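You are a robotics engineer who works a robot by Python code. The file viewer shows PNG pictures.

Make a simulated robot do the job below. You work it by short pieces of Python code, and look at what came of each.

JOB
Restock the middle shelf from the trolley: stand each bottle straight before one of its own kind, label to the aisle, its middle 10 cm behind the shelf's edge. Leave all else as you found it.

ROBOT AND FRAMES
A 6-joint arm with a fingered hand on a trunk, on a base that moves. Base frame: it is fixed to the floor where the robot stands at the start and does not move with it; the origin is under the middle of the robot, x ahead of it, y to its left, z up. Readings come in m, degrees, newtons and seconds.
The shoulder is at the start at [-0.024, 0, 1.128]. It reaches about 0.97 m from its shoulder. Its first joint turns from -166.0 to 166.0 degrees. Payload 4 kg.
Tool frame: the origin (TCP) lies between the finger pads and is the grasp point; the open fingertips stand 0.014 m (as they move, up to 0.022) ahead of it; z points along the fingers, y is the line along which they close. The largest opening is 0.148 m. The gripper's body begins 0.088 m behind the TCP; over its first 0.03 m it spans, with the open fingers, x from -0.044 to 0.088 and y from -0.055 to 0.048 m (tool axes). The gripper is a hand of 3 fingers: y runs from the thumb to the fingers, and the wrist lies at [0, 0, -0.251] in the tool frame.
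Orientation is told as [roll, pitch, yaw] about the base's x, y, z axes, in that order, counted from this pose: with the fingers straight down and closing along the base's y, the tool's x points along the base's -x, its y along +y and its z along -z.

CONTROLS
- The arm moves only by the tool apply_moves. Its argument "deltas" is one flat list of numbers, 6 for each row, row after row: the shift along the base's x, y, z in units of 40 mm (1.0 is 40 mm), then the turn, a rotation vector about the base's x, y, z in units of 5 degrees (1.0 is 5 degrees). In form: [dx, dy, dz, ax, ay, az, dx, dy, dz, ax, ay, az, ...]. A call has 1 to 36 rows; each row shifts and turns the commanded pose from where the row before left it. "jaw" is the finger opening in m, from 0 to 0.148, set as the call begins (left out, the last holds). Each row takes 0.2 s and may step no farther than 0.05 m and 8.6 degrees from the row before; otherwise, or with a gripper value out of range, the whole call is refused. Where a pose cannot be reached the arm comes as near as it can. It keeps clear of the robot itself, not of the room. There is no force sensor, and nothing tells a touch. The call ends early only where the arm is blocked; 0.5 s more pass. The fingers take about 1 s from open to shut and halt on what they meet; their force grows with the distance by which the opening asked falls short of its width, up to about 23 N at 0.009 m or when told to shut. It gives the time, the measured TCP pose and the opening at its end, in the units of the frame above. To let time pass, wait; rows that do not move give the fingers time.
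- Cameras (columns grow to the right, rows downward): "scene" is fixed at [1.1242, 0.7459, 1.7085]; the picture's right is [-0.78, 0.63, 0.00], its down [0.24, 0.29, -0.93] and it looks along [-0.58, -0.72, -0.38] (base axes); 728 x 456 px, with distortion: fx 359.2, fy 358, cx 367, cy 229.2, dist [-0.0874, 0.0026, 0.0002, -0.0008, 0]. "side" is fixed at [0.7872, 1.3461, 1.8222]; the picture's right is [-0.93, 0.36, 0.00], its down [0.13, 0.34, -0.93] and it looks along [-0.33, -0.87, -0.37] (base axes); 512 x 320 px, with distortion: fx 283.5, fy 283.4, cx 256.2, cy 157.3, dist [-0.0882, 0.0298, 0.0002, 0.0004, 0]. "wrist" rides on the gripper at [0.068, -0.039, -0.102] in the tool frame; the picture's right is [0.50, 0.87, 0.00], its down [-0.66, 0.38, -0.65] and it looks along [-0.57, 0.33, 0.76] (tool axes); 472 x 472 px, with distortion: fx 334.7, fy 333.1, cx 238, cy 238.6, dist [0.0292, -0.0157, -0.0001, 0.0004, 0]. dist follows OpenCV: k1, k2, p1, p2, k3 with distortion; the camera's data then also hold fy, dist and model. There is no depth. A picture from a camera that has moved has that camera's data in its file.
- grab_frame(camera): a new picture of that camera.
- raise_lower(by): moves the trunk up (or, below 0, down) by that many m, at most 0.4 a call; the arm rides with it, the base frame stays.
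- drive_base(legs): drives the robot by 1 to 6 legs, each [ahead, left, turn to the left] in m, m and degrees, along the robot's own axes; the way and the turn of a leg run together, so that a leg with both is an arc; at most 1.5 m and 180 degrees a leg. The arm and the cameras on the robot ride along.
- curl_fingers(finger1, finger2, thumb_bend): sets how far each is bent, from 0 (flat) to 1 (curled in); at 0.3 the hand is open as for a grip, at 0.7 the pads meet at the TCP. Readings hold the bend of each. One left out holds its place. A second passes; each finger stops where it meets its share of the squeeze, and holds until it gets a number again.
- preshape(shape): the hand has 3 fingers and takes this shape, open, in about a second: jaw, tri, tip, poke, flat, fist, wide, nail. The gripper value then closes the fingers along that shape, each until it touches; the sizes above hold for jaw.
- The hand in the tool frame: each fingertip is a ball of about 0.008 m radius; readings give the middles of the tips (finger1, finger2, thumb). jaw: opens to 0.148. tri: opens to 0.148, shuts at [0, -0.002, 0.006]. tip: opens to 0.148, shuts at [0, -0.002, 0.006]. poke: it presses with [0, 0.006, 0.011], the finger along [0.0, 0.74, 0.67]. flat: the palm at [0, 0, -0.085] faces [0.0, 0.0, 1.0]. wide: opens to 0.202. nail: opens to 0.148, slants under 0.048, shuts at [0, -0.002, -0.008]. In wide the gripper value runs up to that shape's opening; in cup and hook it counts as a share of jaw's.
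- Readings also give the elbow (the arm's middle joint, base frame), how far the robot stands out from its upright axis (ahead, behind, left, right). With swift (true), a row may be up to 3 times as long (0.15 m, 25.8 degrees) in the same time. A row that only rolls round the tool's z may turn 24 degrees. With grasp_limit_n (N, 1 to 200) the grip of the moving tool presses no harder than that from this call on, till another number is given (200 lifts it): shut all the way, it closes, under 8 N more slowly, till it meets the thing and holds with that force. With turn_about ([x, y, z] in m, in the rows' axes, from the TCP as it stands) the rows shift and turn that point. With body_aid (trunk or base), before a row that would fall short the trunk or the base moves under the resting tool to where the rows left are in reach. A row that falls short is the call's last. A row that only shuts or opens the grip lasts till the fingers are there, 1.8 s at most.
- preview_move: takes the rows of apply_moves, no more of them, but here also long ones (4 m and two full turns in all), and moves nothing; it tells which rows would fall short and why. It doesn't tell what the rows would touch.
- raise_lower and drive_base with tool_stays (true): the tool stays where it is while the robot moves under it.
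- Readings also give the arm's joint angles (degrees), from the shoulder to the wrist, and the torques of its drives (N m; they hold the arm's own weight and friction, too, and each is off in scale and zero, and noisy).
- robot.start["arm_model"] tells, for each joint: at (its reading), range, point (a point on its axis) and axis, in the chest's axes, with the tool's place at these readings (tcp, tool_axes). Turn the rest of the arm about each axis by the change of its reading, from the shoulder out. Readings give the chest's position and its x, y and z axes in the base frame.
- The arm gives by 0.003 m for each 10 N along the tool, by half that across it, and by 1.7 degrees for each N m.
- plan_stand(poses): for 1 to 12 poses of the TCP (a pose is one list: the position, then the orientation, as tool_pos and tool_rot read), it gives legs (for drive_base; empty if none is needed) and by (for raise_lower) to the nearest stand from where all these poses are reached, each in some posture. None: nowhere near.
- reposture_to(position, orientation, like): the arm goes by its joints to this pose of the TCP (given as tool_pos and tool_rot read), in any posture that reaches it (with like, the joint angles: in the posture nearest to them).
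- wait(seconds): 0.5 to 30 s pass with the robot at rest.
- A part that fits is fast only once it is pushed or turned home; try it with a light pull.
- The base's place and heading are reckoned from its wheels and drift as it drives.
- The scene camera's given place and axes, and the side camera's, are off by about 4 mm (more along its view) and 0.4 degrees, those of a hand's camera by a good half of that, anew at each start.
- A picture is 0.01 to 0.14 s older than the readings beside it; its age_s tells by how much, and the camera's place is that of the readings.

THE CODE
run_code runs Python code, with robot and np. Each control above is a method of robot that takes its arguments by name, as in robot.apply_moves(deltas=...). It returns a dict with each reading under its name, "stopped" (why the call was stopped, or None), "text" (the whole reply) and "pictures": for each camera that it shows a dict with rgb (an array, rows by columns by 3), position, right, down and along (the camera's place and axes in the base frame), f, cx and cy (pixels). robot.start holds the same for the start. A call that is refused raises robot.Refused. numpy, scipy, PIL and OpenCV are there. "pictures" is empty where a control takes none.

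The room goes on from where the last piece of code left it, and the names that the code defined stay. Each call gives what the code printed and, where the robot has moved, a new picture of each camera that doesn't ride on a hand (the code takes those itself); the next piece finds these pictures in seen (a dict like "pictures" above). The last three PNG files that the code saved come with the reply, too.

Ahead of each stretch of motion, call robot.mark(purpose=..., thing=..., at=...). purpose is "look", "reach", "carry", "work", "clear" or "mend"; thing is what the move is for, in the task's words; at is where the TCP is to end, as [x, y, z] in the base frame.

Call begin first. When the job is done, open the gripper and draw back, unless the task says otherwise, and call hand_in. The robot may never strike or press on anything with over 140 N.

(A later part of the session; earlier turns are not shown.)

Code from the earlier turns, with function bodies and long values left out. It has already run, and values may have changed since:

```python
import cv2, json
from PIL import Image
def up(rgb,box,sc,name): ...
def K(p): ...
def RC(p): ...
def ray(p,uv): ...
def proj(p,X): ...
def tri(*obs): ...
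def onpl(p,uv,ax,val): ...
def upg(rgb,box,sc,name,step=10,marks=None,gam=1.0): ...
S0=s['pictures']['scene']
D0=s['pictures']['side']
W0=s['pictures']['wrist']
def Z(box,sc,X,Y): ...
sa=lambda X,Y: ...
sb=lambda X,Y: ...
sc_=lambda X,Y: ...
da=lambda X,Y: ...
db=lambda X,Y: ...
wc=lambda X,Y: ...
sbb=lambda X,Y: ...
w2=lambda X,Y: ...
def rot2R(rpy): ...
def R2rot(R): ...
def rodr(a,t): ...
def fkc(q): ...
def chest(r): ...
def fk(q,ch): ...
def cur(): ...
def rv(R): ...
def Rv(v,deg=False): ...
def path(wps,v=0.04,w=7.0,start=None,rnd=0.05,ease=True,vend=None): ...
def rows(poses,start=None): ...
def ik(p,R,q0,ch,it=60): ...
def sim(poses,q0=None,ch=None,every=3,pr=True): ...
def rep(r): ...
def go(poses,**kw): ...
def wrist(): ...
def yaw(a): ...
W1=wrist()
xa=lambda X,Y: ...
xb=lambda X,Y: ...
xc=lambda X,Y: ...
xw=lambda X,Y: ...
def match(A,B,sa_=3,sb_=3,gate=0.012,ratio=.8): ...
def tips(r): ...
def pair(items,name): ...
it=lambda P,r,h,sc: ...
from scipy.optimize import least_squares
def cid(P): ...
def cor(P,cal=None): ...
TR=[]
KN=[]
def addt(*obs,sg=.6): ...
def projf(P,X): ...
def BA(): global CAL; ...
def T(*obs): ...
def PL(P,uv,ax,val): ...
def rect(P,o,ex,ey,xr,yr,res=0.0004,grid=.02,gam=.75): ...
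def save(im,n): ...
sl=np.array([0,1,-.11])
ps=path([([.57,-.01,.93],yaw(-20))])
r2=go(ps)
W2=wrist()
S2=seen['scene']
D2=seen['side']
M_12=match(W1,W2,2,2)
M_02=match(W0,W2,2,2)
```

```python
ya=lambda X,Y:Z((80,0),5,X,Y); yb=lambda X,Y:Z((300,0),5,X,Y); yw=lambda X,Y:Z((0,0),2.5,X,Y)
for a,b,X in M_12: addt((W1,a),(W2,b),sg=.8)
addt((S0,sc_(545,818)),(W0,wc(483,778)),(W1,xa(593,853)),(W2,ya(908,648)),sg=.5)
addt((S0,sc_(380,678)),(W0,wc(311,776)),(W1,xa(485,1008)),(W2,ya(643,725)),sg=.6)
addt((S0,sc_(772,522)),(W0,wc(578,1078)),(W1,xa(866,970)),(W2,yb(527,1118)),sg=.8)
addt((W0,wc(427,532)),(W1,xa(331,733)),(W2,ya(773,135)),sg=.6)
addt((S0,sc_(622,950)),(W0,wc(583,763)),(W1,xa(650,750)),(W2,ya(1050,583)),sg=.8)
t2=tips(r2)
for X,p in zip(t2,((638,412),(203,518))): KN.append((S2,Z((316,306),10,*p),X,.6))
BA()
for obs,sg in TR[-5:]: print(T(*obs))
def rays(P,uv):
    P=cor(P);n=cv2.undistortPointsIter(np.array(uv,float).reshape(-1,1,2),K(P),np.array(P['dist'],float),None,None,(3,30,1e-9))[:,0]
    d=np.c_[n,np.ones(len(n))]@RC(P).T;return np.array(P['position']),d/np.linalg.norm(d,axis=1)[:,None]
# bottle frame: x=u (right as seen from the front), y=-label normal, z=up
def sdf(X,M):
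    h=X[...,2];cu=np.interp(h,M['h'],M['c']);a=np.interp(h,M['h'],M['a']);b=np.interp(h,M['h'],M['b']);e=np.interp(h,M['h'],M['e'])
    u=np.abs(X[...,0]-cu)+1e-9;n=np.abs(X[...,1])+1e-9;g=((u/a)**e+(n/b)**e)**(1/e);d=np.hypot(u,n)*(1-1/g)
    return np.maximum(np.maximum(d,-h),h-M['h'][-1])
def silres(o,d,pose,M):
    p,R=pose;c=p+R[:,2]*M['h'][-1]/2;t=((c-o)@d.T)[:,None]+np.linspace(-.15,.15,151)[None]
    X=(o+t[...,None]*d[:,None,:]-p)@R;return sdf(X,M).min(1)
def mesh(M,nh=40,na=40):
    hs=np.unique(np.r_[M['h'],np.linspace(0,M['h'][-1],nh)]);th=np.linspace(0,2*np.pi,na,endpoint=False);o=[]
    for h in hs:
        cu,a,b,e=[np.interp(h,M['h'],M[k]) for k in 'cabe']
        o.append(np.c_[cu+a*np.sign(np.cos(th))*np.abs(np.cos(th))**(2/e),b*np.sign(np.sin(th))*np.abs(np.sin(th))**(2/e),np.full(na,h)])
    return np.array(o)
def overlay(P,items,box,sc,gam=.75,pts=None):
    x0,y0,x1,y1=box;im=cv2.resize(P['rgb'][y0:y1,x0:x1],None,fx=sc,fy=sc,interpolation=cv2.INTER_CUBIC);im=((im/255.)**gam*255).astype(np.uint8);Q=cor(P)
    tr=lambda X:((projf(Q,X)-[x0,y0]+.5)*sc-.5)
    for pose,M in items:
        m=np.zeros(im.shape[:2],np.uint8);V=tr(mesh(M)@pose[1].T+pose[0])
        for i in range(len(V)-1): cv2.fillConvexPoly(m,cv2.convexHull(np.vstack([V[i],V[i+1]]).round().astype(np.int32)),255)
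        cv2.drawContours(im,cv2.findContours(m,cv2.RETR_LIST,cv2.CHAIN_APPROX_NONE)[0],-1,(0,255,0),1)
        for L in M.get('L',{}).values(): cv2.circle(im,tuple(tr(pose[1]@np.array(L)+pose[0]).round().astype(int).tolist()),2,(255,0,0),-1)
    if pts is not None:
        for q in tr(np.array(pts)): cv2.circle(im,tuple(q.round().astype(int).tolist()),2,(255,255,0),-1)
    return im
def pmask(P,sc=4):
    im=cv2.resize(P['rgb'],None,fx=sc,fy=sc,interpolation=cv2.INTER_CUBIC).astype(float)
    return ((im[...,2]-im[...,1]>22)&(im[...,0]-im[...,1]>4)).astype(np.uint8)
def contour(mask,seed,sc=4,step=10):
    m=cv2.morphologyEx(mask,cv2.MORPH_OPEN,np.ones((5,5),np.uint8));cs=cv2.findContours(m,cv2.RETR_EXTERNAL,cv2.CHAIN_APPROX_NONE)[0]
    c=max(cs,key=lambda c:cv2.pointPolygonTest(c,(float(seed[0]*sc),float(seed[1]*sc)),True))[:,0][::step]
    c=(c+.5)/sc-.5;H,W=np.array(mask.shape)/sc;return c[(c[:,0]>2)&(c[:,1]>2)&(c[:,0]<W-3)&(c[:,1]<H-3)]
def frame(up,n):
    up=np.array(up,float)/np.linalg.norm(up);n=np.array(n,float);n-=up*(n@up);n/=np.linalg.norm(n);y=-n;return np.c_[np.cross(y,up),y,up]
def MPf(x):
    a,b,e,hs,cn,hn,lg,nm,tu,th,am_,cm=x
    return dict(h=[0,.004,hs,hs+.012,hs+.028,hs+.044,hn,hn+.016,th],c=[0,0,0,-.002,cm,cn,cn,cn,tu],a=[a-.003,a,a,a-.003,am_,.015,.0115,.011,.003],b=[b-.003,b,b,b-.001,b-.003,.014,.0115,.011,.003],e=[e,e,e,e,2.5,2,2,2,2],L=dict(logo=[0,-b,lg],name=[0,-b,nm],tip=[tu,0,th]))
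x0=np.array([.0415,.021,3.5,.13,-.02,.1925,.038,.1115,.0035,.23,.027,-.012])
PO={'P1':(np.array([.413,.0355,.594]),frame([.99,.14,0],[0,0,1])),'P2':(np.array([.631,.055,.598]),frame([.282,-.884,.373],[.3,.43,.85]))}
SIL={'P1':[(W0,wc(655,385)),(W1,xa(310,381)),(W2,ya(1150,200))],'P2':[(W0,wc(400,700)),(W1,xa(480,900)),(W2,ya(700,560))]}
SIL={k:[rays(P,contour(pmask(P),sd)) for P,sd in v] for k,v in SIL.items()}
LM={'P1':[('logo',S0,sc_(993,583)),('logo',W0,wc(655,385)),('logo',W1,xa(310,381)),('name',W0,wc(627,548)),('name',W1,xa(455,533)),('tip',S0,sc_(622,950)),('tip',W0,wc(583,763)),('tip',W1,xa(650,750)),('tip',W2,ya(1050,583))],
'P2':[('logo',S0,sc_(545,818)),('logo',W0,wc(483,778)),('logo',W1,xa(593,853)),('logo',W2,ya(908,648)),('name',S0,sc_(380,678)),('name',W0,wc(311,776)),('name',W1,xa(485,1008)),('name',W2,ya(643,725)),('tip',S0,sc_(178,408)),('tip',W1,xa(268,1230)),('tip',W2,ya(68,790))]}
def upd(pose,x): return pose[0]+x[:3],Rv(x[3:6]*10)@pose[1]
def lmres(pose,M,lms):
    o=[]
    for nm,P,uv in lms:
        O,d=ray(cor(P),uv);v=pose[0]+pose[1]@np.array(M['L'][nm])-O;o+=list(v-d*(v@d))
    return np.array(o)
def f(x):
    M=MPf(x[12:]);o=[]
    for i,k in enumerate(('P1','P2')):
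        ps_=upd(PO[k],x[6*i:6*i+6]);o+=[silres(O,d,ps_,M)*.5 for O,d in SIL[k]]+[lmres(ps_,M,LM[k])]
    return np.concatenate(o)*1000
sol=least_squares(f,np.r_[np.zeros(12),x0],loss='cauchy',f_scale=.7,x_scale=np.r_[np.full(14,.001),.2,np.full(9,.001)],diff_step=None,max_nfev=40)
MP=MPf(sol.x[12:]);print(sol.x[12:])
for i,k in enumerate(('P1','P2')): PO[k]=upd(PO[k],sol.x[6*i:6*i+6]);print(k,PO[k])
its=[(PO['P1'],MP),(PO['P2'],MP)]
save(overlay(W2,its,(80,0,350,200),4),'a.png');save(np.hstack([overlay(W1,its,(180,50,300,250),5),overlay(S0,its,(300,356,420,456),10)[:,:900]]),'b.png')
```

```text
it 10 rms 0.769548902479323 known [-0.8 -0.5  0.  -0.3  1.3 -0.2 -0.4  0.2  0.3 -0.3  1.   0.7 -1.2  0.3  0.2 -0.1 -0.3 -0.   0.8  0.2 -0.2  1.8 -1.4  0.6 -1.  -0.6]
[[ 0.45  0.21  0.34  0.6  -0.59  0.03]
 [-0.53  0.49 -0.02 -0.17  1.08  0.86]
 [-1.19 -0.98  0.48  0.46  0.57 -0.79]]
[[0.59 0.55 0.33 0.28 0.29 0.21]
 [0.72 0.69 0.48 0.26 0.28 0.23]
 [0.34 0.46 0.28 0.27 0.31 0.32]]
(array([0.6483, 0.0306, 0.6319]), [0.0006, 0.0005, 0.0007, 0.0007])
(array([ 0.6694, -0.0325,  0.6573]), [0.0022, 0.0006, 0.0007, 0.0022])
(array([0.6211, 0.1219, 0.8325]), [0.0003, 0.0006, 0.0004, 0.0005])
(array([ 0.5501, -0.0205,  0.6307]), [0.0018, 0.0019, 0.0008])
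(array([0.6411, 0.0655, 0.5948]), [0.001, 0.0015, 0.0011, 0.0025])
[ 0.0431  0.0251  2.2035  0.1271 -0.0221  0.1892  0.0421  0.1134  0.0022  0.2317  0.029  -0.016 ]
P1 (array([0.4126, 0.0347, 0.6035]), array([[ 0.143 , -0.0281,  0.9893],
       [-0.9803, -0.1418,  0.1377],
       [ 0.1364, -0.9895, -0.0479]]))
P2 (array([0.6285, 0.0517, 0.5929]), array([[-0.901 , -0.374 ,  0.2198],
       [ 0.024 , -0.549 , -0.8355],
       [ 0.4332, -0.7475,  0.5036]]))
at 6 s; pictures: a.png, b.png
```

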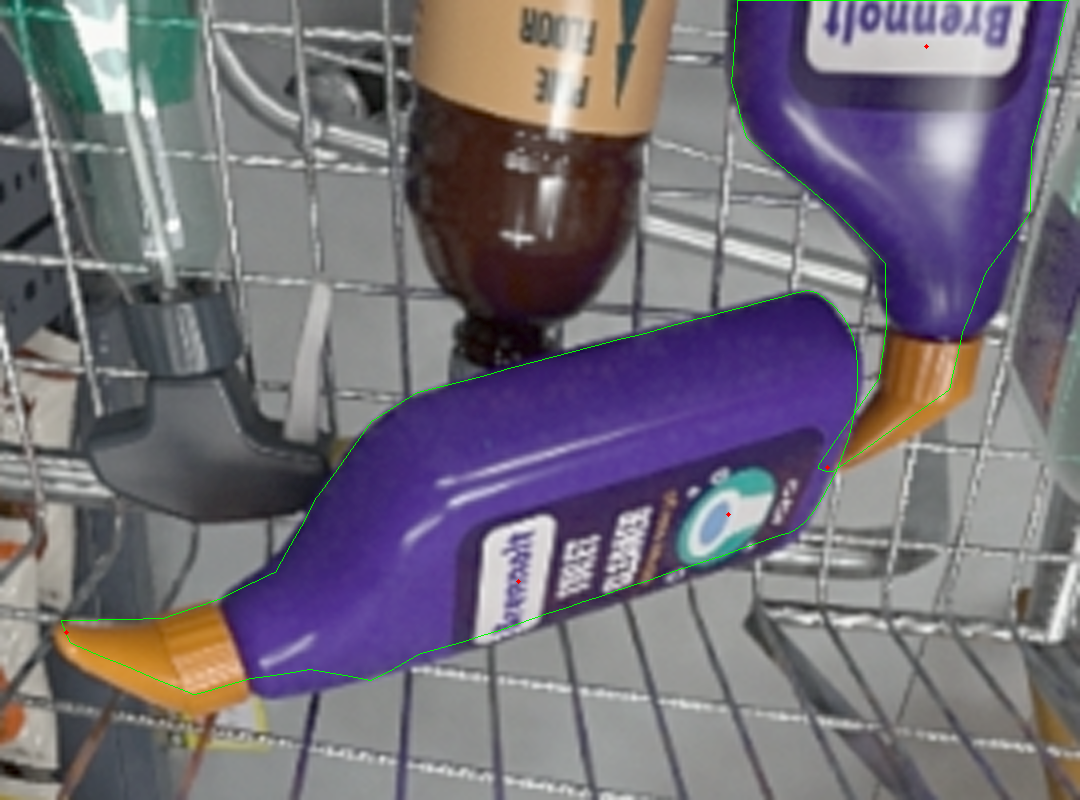

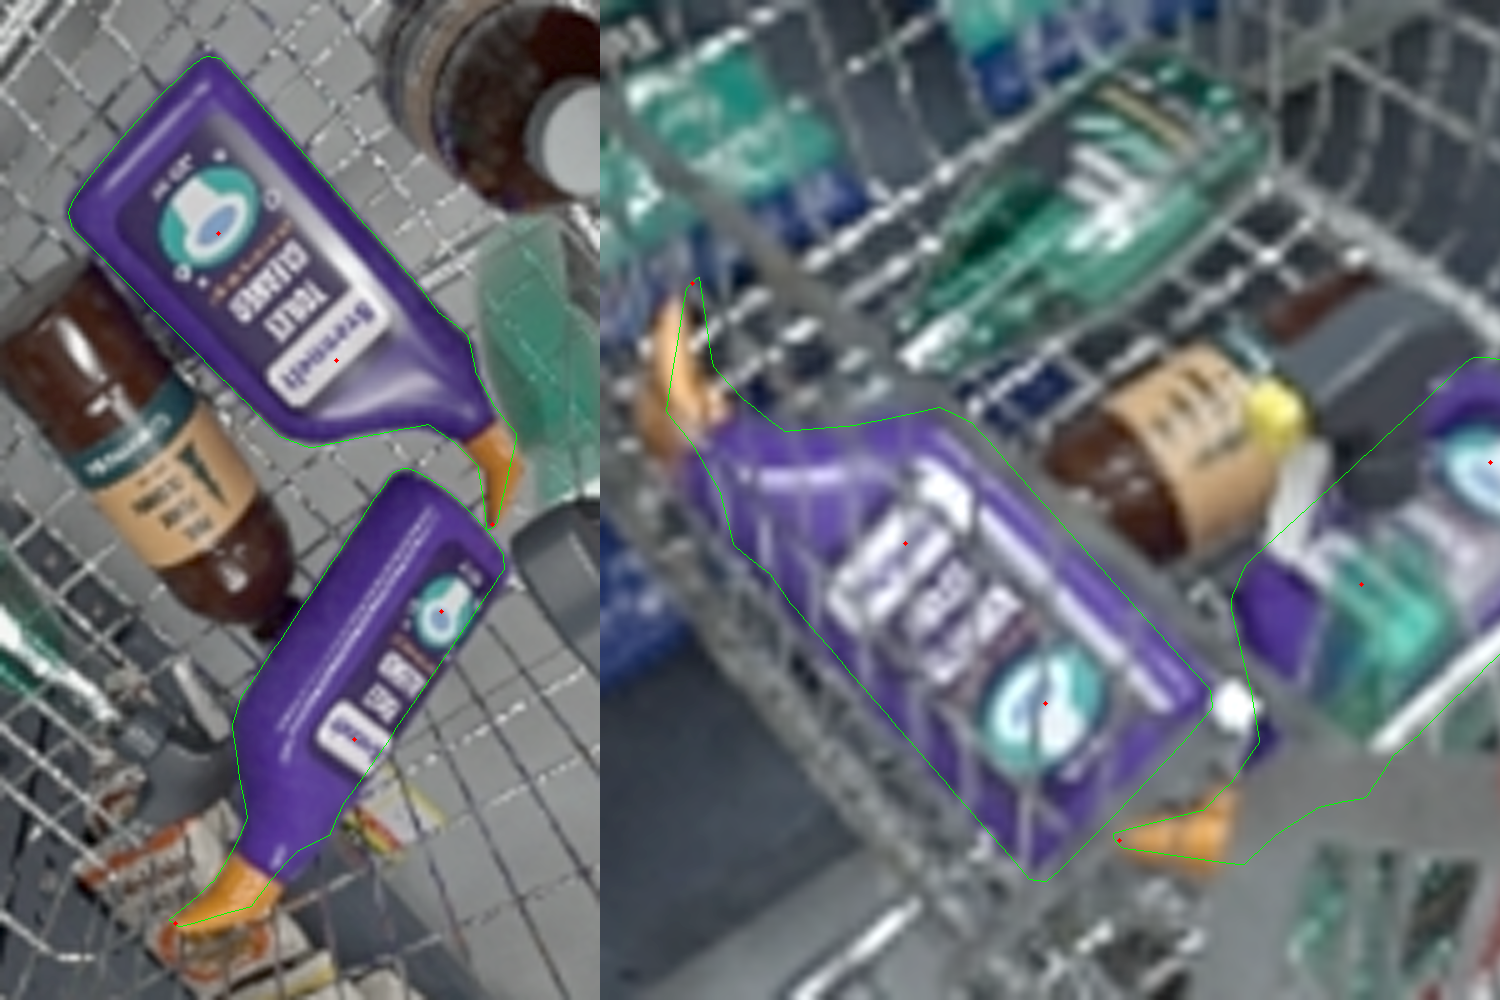

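```python
def MPf(x):
    a,b,e,hs,cn,hn,lg,nm,tu,th,r1_,r2_,b1,b2,rn=x
    h=np.array([0,.004,hs,hs+.012,hs+.028,hs+.044,hn,hn+.016,th])
    le=np.array([-a+.003,-a,-a,-a+.0005,-a+.002,(-a+cn-rn)/2,cn-rn,cn-rn,tu-.003]);ri=np.array([a-.003,a,a,a-.006,r1_,r2_,cn+rn,cn+rn,tu+.003])
    return dict(h=h,c=(le+ri)/2,a=(ri-le)/2,b=[b-.003,b,b,b-.001,b1,b2,rn,rn,.003],e=[e,e,e,e,2.7,2.2,2,2,2],L=dict(logo=[0,-b,lg],name=[0,-b,nm],tip=[tu,0,th]))
x0=np.array([.0415,.021,3.5,.13,-.024,.1925,.04,.112,.003,.23,.015,-.002,.019,.015,.0115])
C={'P1':[(W0,[wc(*p) for p in((575,224),(650,252),(740,280),(781,305),(768,400),(745,500),(722,600),(703,690),(685,735),(640,765),(626,715),(612,655),(570,612),(530,570),(523,520),(532,420),(547,300),(556,240))]),
 (W1,[xa(*p) for p in((312,181),(370,240),(450,335),(550,447),(622,530),(645,600),(688,685),(620,652),(560,632),(450,650),(395,635),(300,545),(220,462),(141,378),(200,295),(270,215))]),
 (W2,[ya(*p) for p in((912,30),(915,110),(945,180),(1020,240),(1080,310),(1105,390),(1105,450),(1222,450),(1218,495),(1255,385),(1280,250),(1305,120),(1320,30))])],
'P2':[(W0,[wc(*p) for p in((250,654),(350,652),(450,654),(545,657),(580,690),(582,750),(560,800),(450,806),(350,808),(250,806),(170,802),(200,710))]),
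 (W1,[xa(*p) for p in((545,686),(600,712),(655,770),(670,812),(610,895),(550,985),(480,1080),(420,1160),(392,1195),(365,1225),(300,1240),(305,1195),(340,1145),(350,1080),(340,1000),(365,935),(430,835),(500,735))]),
 (W2,[ya(*p) for p in((1000,366),(1045,385),(1074,450),(1060,540),(1020,640),(980,688),(850,735),(700,780),(560,822),(420,860),(330,874),(240,892),(150,855),(140,792),(265,753),(330,712),(385,625),(440,555),(510,497),(650,450),(800,412),(920,383))]),
 (S0,[sc_(*p) for p in((530,980),(450,895),(370,812),(290,720),(220,645),(175,578),(140,510),(240,528),(330,542),(420,520),(620,900))])]}
SIL={k:[rays(P,pts) for P,pts in v] for k,v in C.items()}
PO={'P1':(np.array([.413,.0355,.594]),frame([.99,.14,0],[0,0,1])),'P2':(np.array([.631,.055,.598]),frame([.282,-.884,.373],[.3,.43,.85]))}
LM['P1']+=[('name',W2,ya(1143,25))]
def f(x):
    M=MPf(x[12:]);o=[]
    for i,k in enumerate(('P1','P2')):
        ps_=upd(PO[k],x[6*i:6*i+6]);o+=[silres(O,d,ps_,M) for O,d in SIL[k]]+[lmres(ps_,M,LM[k])]
    return np.concatenate(o)*1000
sol=least_squares(f,np.r_[np.zeros(12),x0],loss='soft_l1',f_scale=1,x_scale=np.r_[np.full(14,.001),.2,np.full(12,.001)],max_nfev=60)
MP=MPf(sol.x[12:]);print(sol.x[12:],np.sqrt((sol.fun**2).mean()))
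for i,k in enumerate(('P1','P2')): PO[k]=upd(PO[k],sol.x[6*i:6*i+6]);print(k,PO[k])
its=[(PO['P1'],MP),(PO['P2'],MP)]
save(overlay(W2,its,(80,0,350,200),4),'a.png');save(np.hstack([overlay(W1,its,(180,50,300,250),5),overlay(S0,its,(300,356,420,456),10)[:,:900]]),'b.png')
# far wall: compare rectified views on candidate planes
o=np.array([.705,0,.575]);top=np.array([.733,0,.90]);ey=(top-o)/(top-o)[2]
ex=np.array([-.015,-1,0])
save(np.vstack([rect(P,o,ex,ey,(-.2,.3),(-.03,.3),.0006) for P in (W2,W1)]),'c.png')
```

```text
[ 0.0434  0.0226  3.1794  0.127  -0.0259  0.1952  0.0396  0.1106  0.0026  0.2315  0.0126 -0.0048  0.0239  0.0175  0.0135] 1.8548063368032945
P1 (array([0.4129, 0.0324, 0.5912]), array([[ 0.1502,  0.0347,  0.988 ],
       [-0.9782, -0.14  ,  0.1536],
       [ 0.1437, -0.9895,  0.0129]]))
P2 (array([0.6283, 0.0529, 0.5979]), array([[-0.8864, -0.3936,  0.2436],
       [-0.0045, -0.519 , -0.8547],
       [ 0.4629, -0.7587,  0.4583]]))
at 6 s; pictures: a.png, b.png, c.png
```

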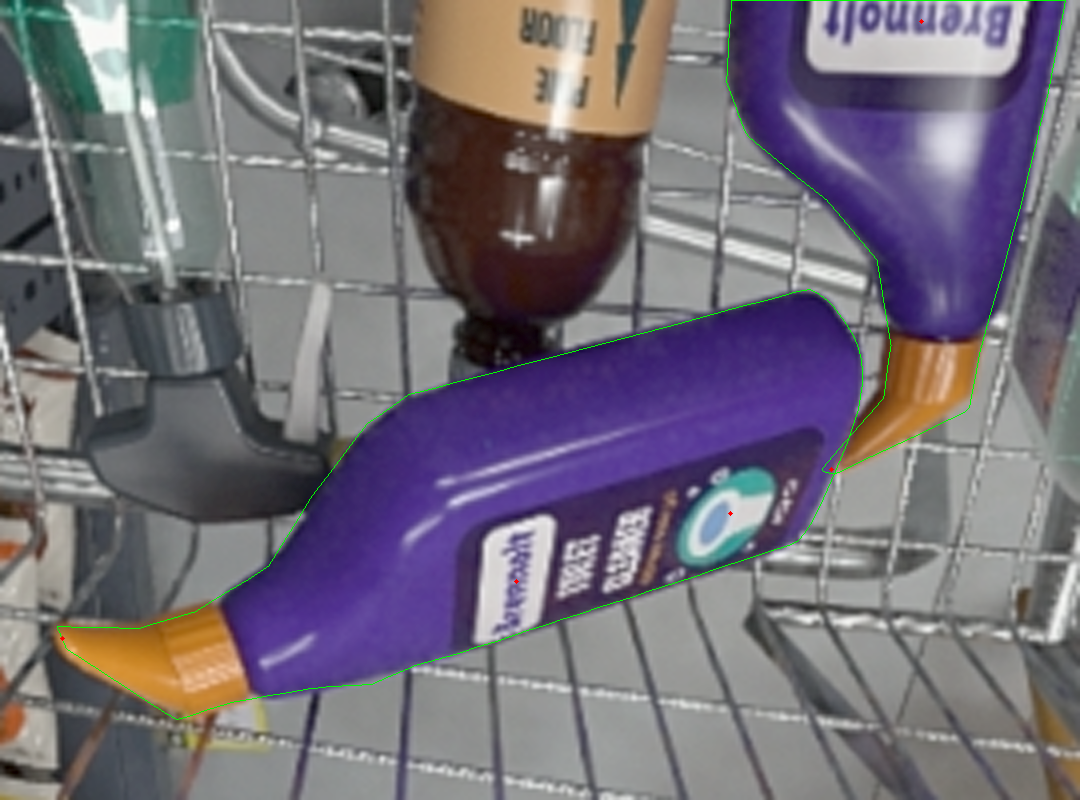

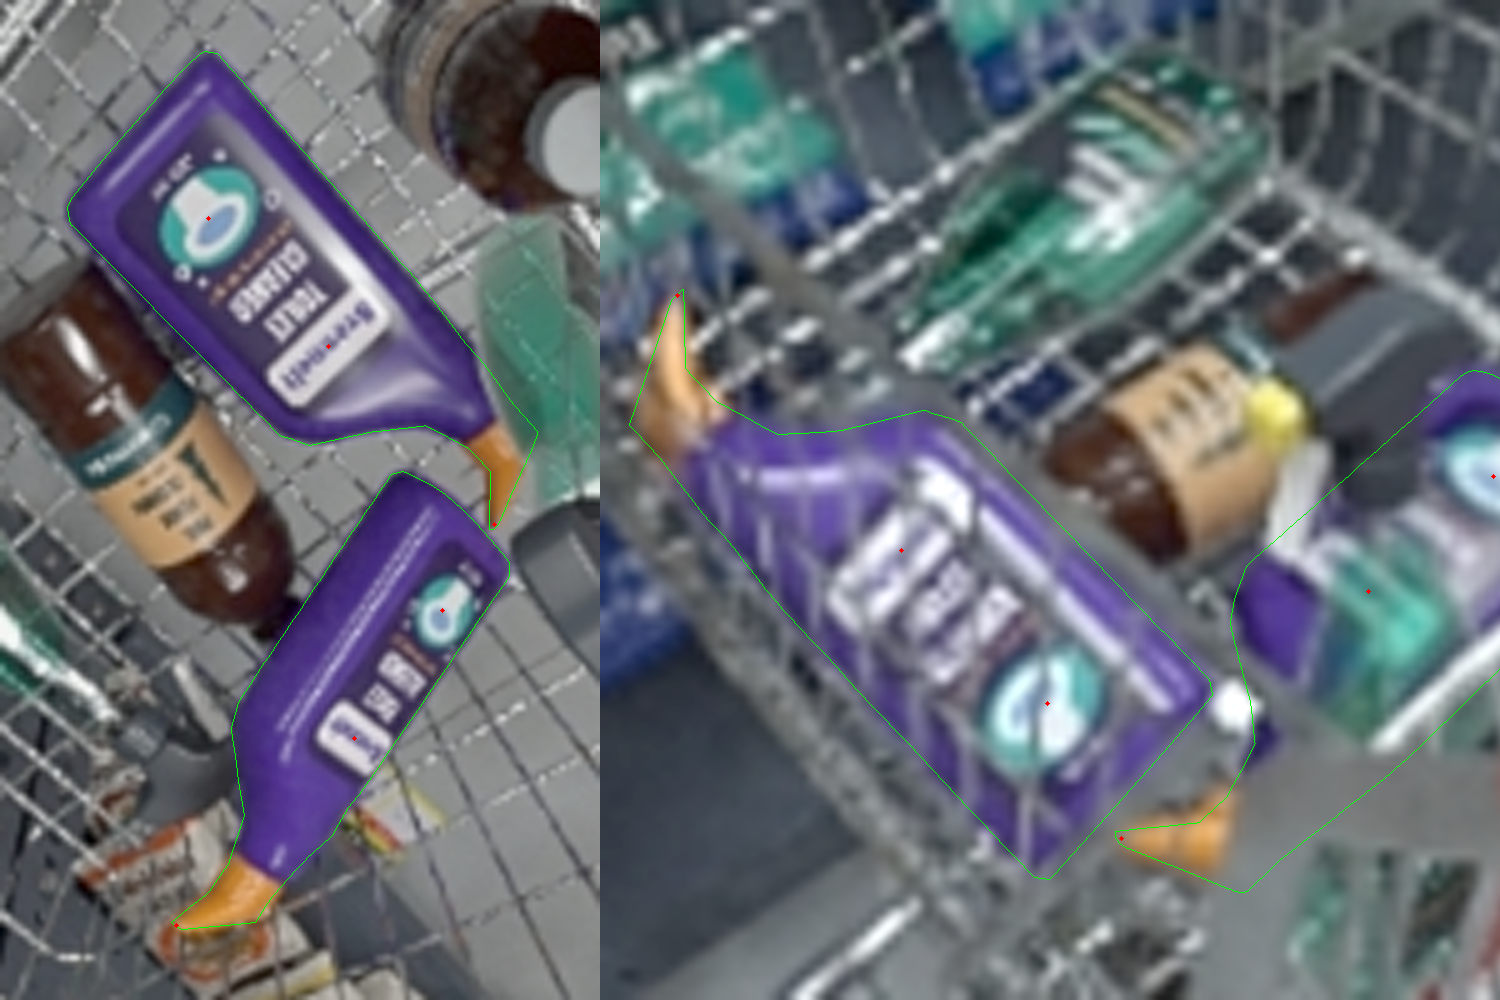

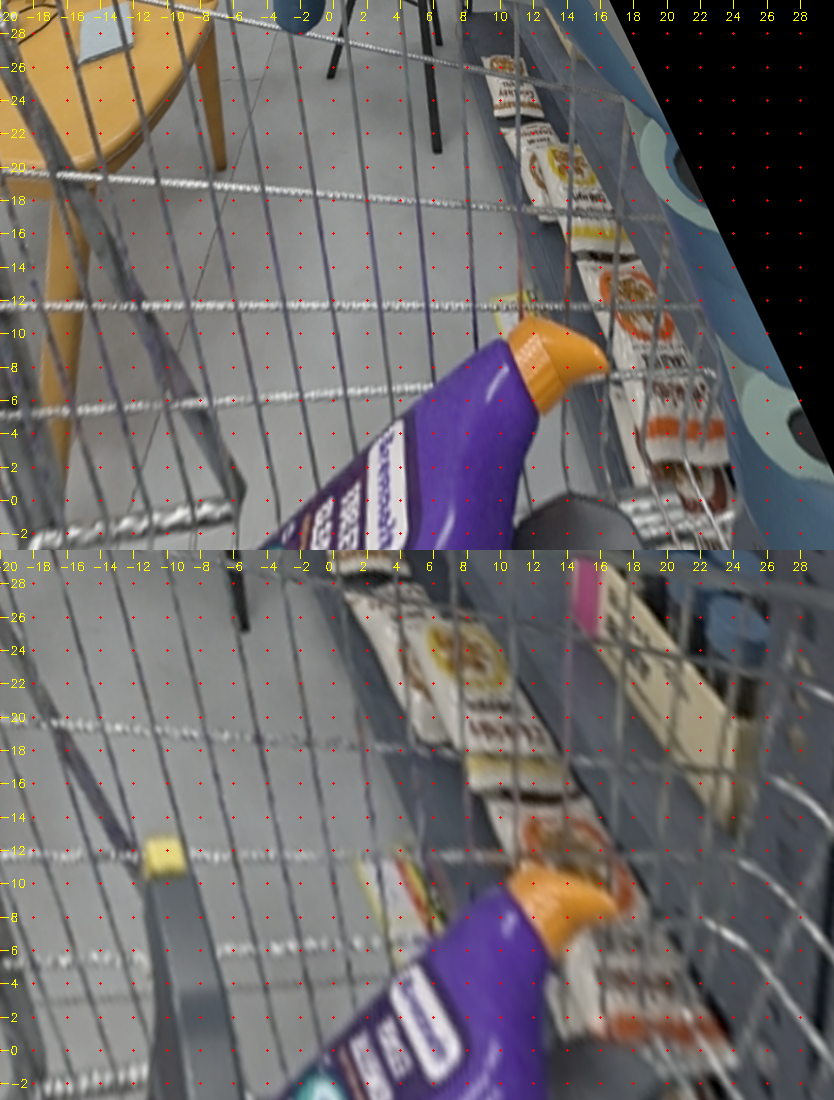

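```python
PO['G1']=(np.array([.414,-.176,.615]),frame([.98,.195,-.02],[0,.1,1]))
def brect(P,pose,off=0,ur=(-.08,.08),hr=(-.02,.3),res=.0003,grid=.02): return rect(P,pose[0]-pose[1][:,1]*off,pose[1][:,0],pose[1][:,2],ur,hr,res,grid)
save(np.hstack([brect(P,PO['G1']) for P in (W1,W2,S0)]),'a.png')
print('collar',T((W1,xb(868,697)),(W2,ya(232,420))))
print('trigger tip',T((W1,xb(932,578)),(W2,ya(402,358))))
print('head back',T((W1,xb(868,845)),(W2,ya(105,570))))
print('nozzle',T((W0,wc(240,648)),(W2,ya(425,562))))
PO['G2']=(np.array([.575,.13,.565]),frame([0,-.03,1],[-.03,1,0]))
save(np.hstack([brect(P,PO['G2']) for P in (W2,S0,D0)]),'b.png')
PO['Gs2']=(np.array([.425,-.635,1.006]),frame([0,0,1],[0,1,0]));PO['Gs1']=(np.array([.56,-.635,1.006]),frame([0,0,1],[0,1,0]))
save(np.hstack([rect(P,[.49,-.635,1.006],[-1,0,0],[0,0,1],(-.16,.14),(-.03,.3),.0004) for P in (S0,D0)]),'c.png')
```

```text
collar (array([ 0.6305, -0.133 ,  0.6154]), [0.0003, 0.0003])
trigger tip (array([ 0.615 , -0.0974,  0.599 ]), [0.0005, 0.0005])
head back (array([ 0.6615, -0.1562,  0.6402]), [0.0012, 0.0012])
nozzle (array([ 0.666 , -0.0906,  0.5904]), [0.0018, 0.0018])
at 6 s; pictures: a.png, b.png, c.png
```

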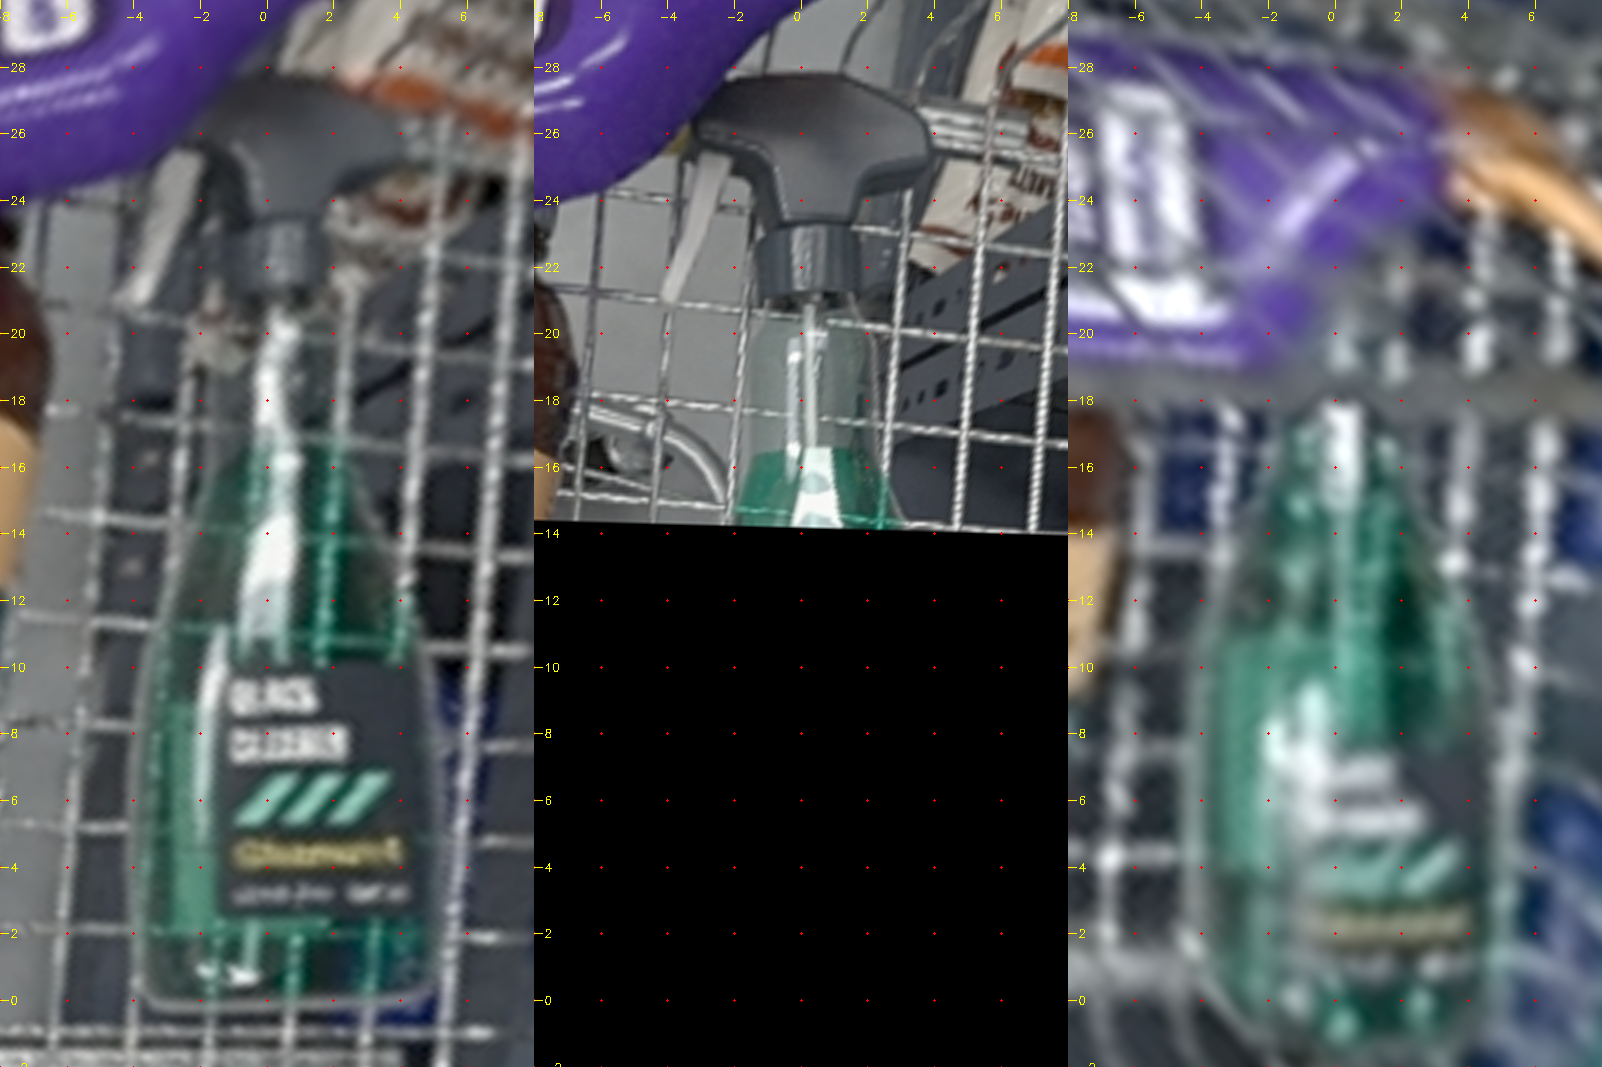

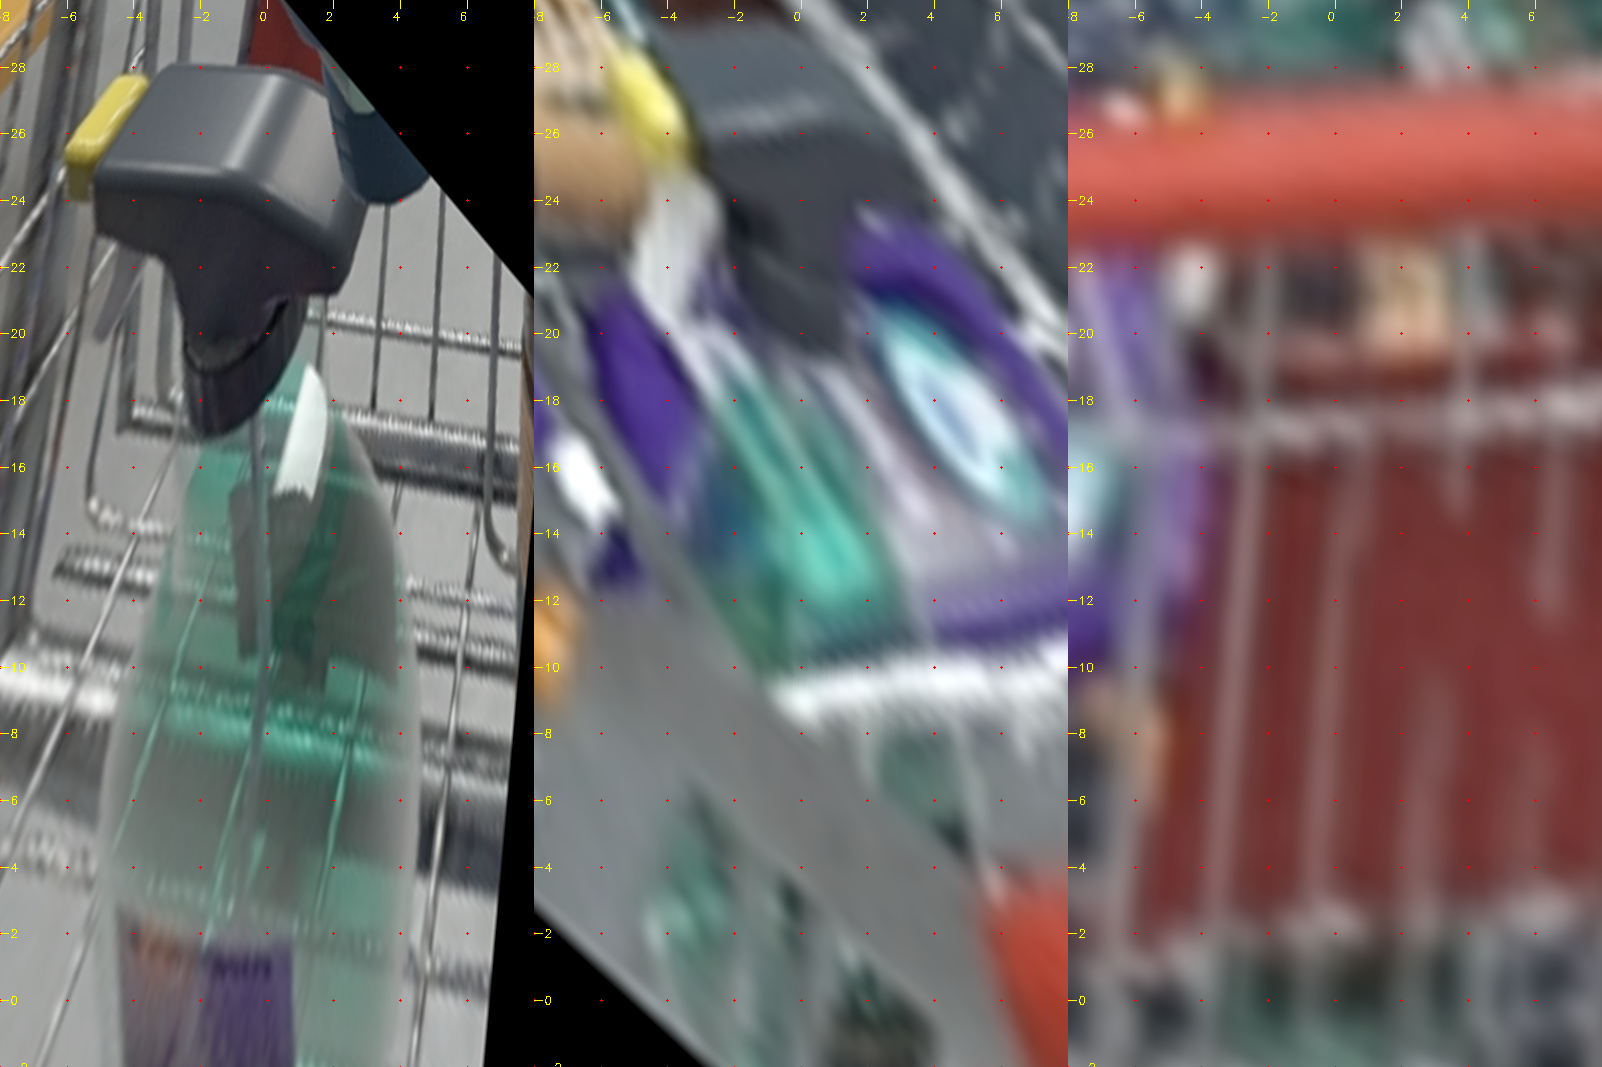

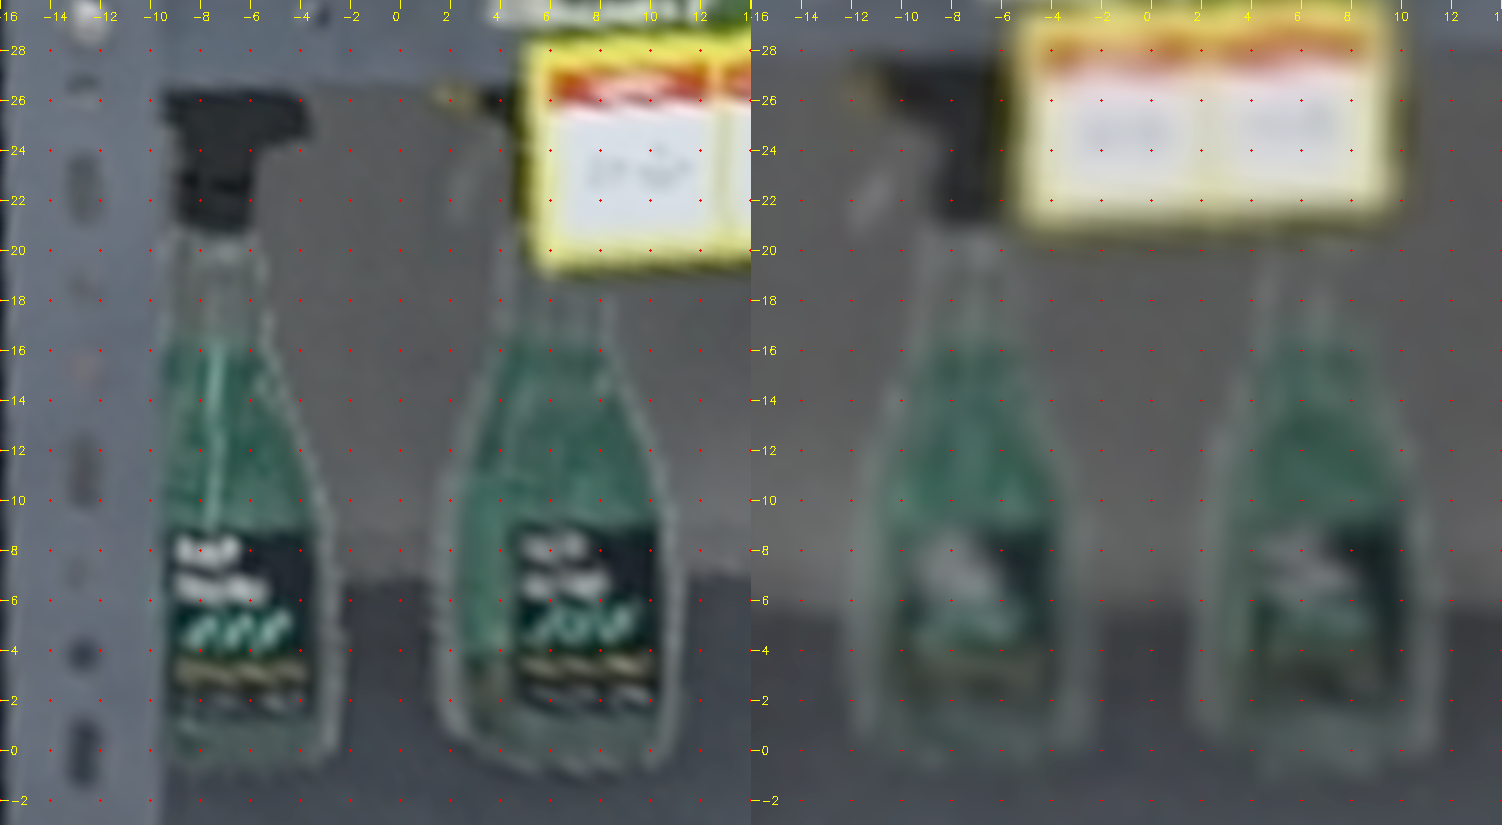

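```python
def unrect(P,pose,X,Y,off=0,ur=(-.08,.08),hr=(-.02,.3),res=.0003,k=0):
    u=ur[0]+(X-k*round((ur[1]-ur[0])/res+.49))*res;h=hr[1]-Y*res
    return projf(cor(P),pose[0]-pose[1][:,1]*off+pose[1][:,0]*u+pose[1][:,2]*h)
g1=PO['G1'];g2=PO['G2']
uW1=lambda X,Y:unrect(W1,g1,X,Y);uW2=lambda X,Y:unrect(W2,g1,X,Y,k=1);uS=lambda X,Y:unrect(S0,g1,X,Y,k=2)
print('gleam L',T((W1,uW1(235,853)),(S0,uS(1315,922)),(W0,wc(125,110))))
print('gleam R',T((W1,uW1(403,850)),(S0,uS(1470,922))))
print('stripe R',T((W1,uW1(364,797)),(S0,uS(1432,867))))
print('stripe M',T((W1,uW1(314,797)),(S0,uS(1385,867)),(W0,wc(55,140))))
print('stripe L',T((W1,uW1(263,797)),(W0,wc(100,150))))
def MGf(x):
    a,b,e,a1,a2,b2,st_=x
    h=[0,.006,.04,.085,.11,.14,.165,.2,.208,.21,.23,.243,.25,.268,.276]
    return dict(h=h,c=[0]*11+[0,-.001,-.005,-.006],a=[a-.007,a-.002,a,a-.001,a1,a2,.021,.019,.013,.0155,.0155,.019,.036,.036,.018],b=[b-.005,b-.001,b,b,b-.001,b2,.017,.017,.013,.0155,.0155,.013,.013,.013,.012],e=[e]*5+[2.3,2,2,2,2,2,4,4,4,4],
      L=dict(collar=[0,0,.22],noz=[-.046,0,.262],trig=[-.04,0,.208],stripe=[0,-b,st_]))
C={'G1':[(W1,[uW1(*p) for p in((135,950),(131,850),(135,750),(146,660),(165,590),(195,510),(220,420),(200,1012),(300,1013),(400,1003),(438,960),(443,850),(436,730),(418,640),(395,560),(360,480))]),
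 (W2,[uW2(*p) for p in((745,450),(745,340),(758,270),(860,270),(875,350),(880,440),(735,505),(900,510),(800,75))]),
 (S0,[uS(*p) for p in((1180,900),(1183,750),(1195,650),(1225,560),(1265,470),(1430,480),(1470,580),(1497,700),(1505,820),(1498,930),(1350,1060),(1250,1020))]),
 (W0,[wc(*p) for p in((200,20),(212,150),(208,250),(185,350),(165,410))])],
'G2':[(W2,[yb(*p) for p in((320,140),(250,162),(205,235),(178,350),(165,450),(190,540),(225,610),(300,660),(400,160),(470,220),(520,310),(540,420),(415,690),(490,590))]),
 (W0,[wc(*p) for p in((790,622),(745,645),(700,705),(668,775),(648,850),(800,750),(755,825),(705,885))]),
 (W1,[xa(*p) for p in((640,395),(630,470),(642,560),(672,630),(700,700),(830,640),(820,560),(785,470),(745,405))])]}
SILG={k:[rays(P,pts) for P,pts in v] for k,v in C.items()}
LM['G1']=[('collar',W1,xb(868,697)),('collar',W2,ya(232,420)),('trig',W1,xb(932,578)),('trig',W2,ya(402,358)),('stripe',W1,uW1(314,797)),('stripe',S0,uS(1385,867)),('stripe',W0,wc(55,140))]
LM['G2']=[('noz',S0,sc_(772,522)),('noz',W0,wc(578,1078)),('noz',W1,xa(866,970)),('noz',W2,yb(527,1118)),('trig',W2,yb(392,908)),('trig',S0,sc_(785,668))]
x0=np.array([.046,.023,2.6,.040,.029,.02,.052])
def f(x):
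    M=MGf(x[12:]);o=[]
    for i,k in enumerate(('G1','G2')):
        ps_=upd(PO[k],x[6*i:6*i+6]);o+=[silres(O,d,ps_,M) for O,d in SILG[k]]+[lmres(ps_,M,LM[k])]
    return np.concatenate(o)*1000
sol=least_squares(f,np.r_[np.zeros(12),x0],loss='soft_l1',f_scale=1,x_scale=np.r_[np.full(14,.001),.2,np.full(4,.001)],max_nfev=60)
MG=MGf(sol.x[12:]);print(sol.x[12:],np.sqrt((sol.fun**2).mean()))
for i,k in enumerate(('G1','G2')): PO[k]=upd(PO[k],sol.x[6*i:6*i+6]);print(k,PO[k])
its=[(PO['G1'],MG),(PO['G2'],MG)]
save(overlay(W2,its,(70,0,472,240),3.2),'a.png');save(overlay(W1,its,(110,80,330,230),6),'b.png');save(overlay(S0,its,(310,346,410,456),9),'c.png')
```

```text
gleam L (array([ 0.4499, -0.1466,  0.6364]), [0.0002, 0.0003, 0.0004])
gleam R (array([ 0.4596, -0.1919,  0.6422]), [0.0014, 0.0014])
stripe R (array([ 0.4727, -0.1785,  0.6399]), [0.0013, 0.0013])
stripe M (array([ 0.4703, -0.1648,  0.639 ]), [0.0006, 0.0014, 0.0009])
stripe L (array([ 0.4687, -0.1537,  0.6326]), [0.0002, 0.0002])
[0.0434 0.0241 2.5083 0.0383 0.0262 0.0197 0.0572] 2.5202106040387346
G1 (array([ 0.4149, -0.1807,  0.6162]), array([[ 0.208 ,  0.0202,  0.9779],
       [-0.9652, -0.1579,  0.2086],
       [ 0.1586, -0.9873, -0.0133]]))
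G2 (array([0.5746, 0.1338, 0.5663]), array([[-0.9986,  0.0508,  0.0174],
       [-0.0517, -0.9972, -0.0542],
       [ 0.0146, -0.055 ,  0.9984]]))
at 6 s; pictures: a.png, b.png, c.png
```

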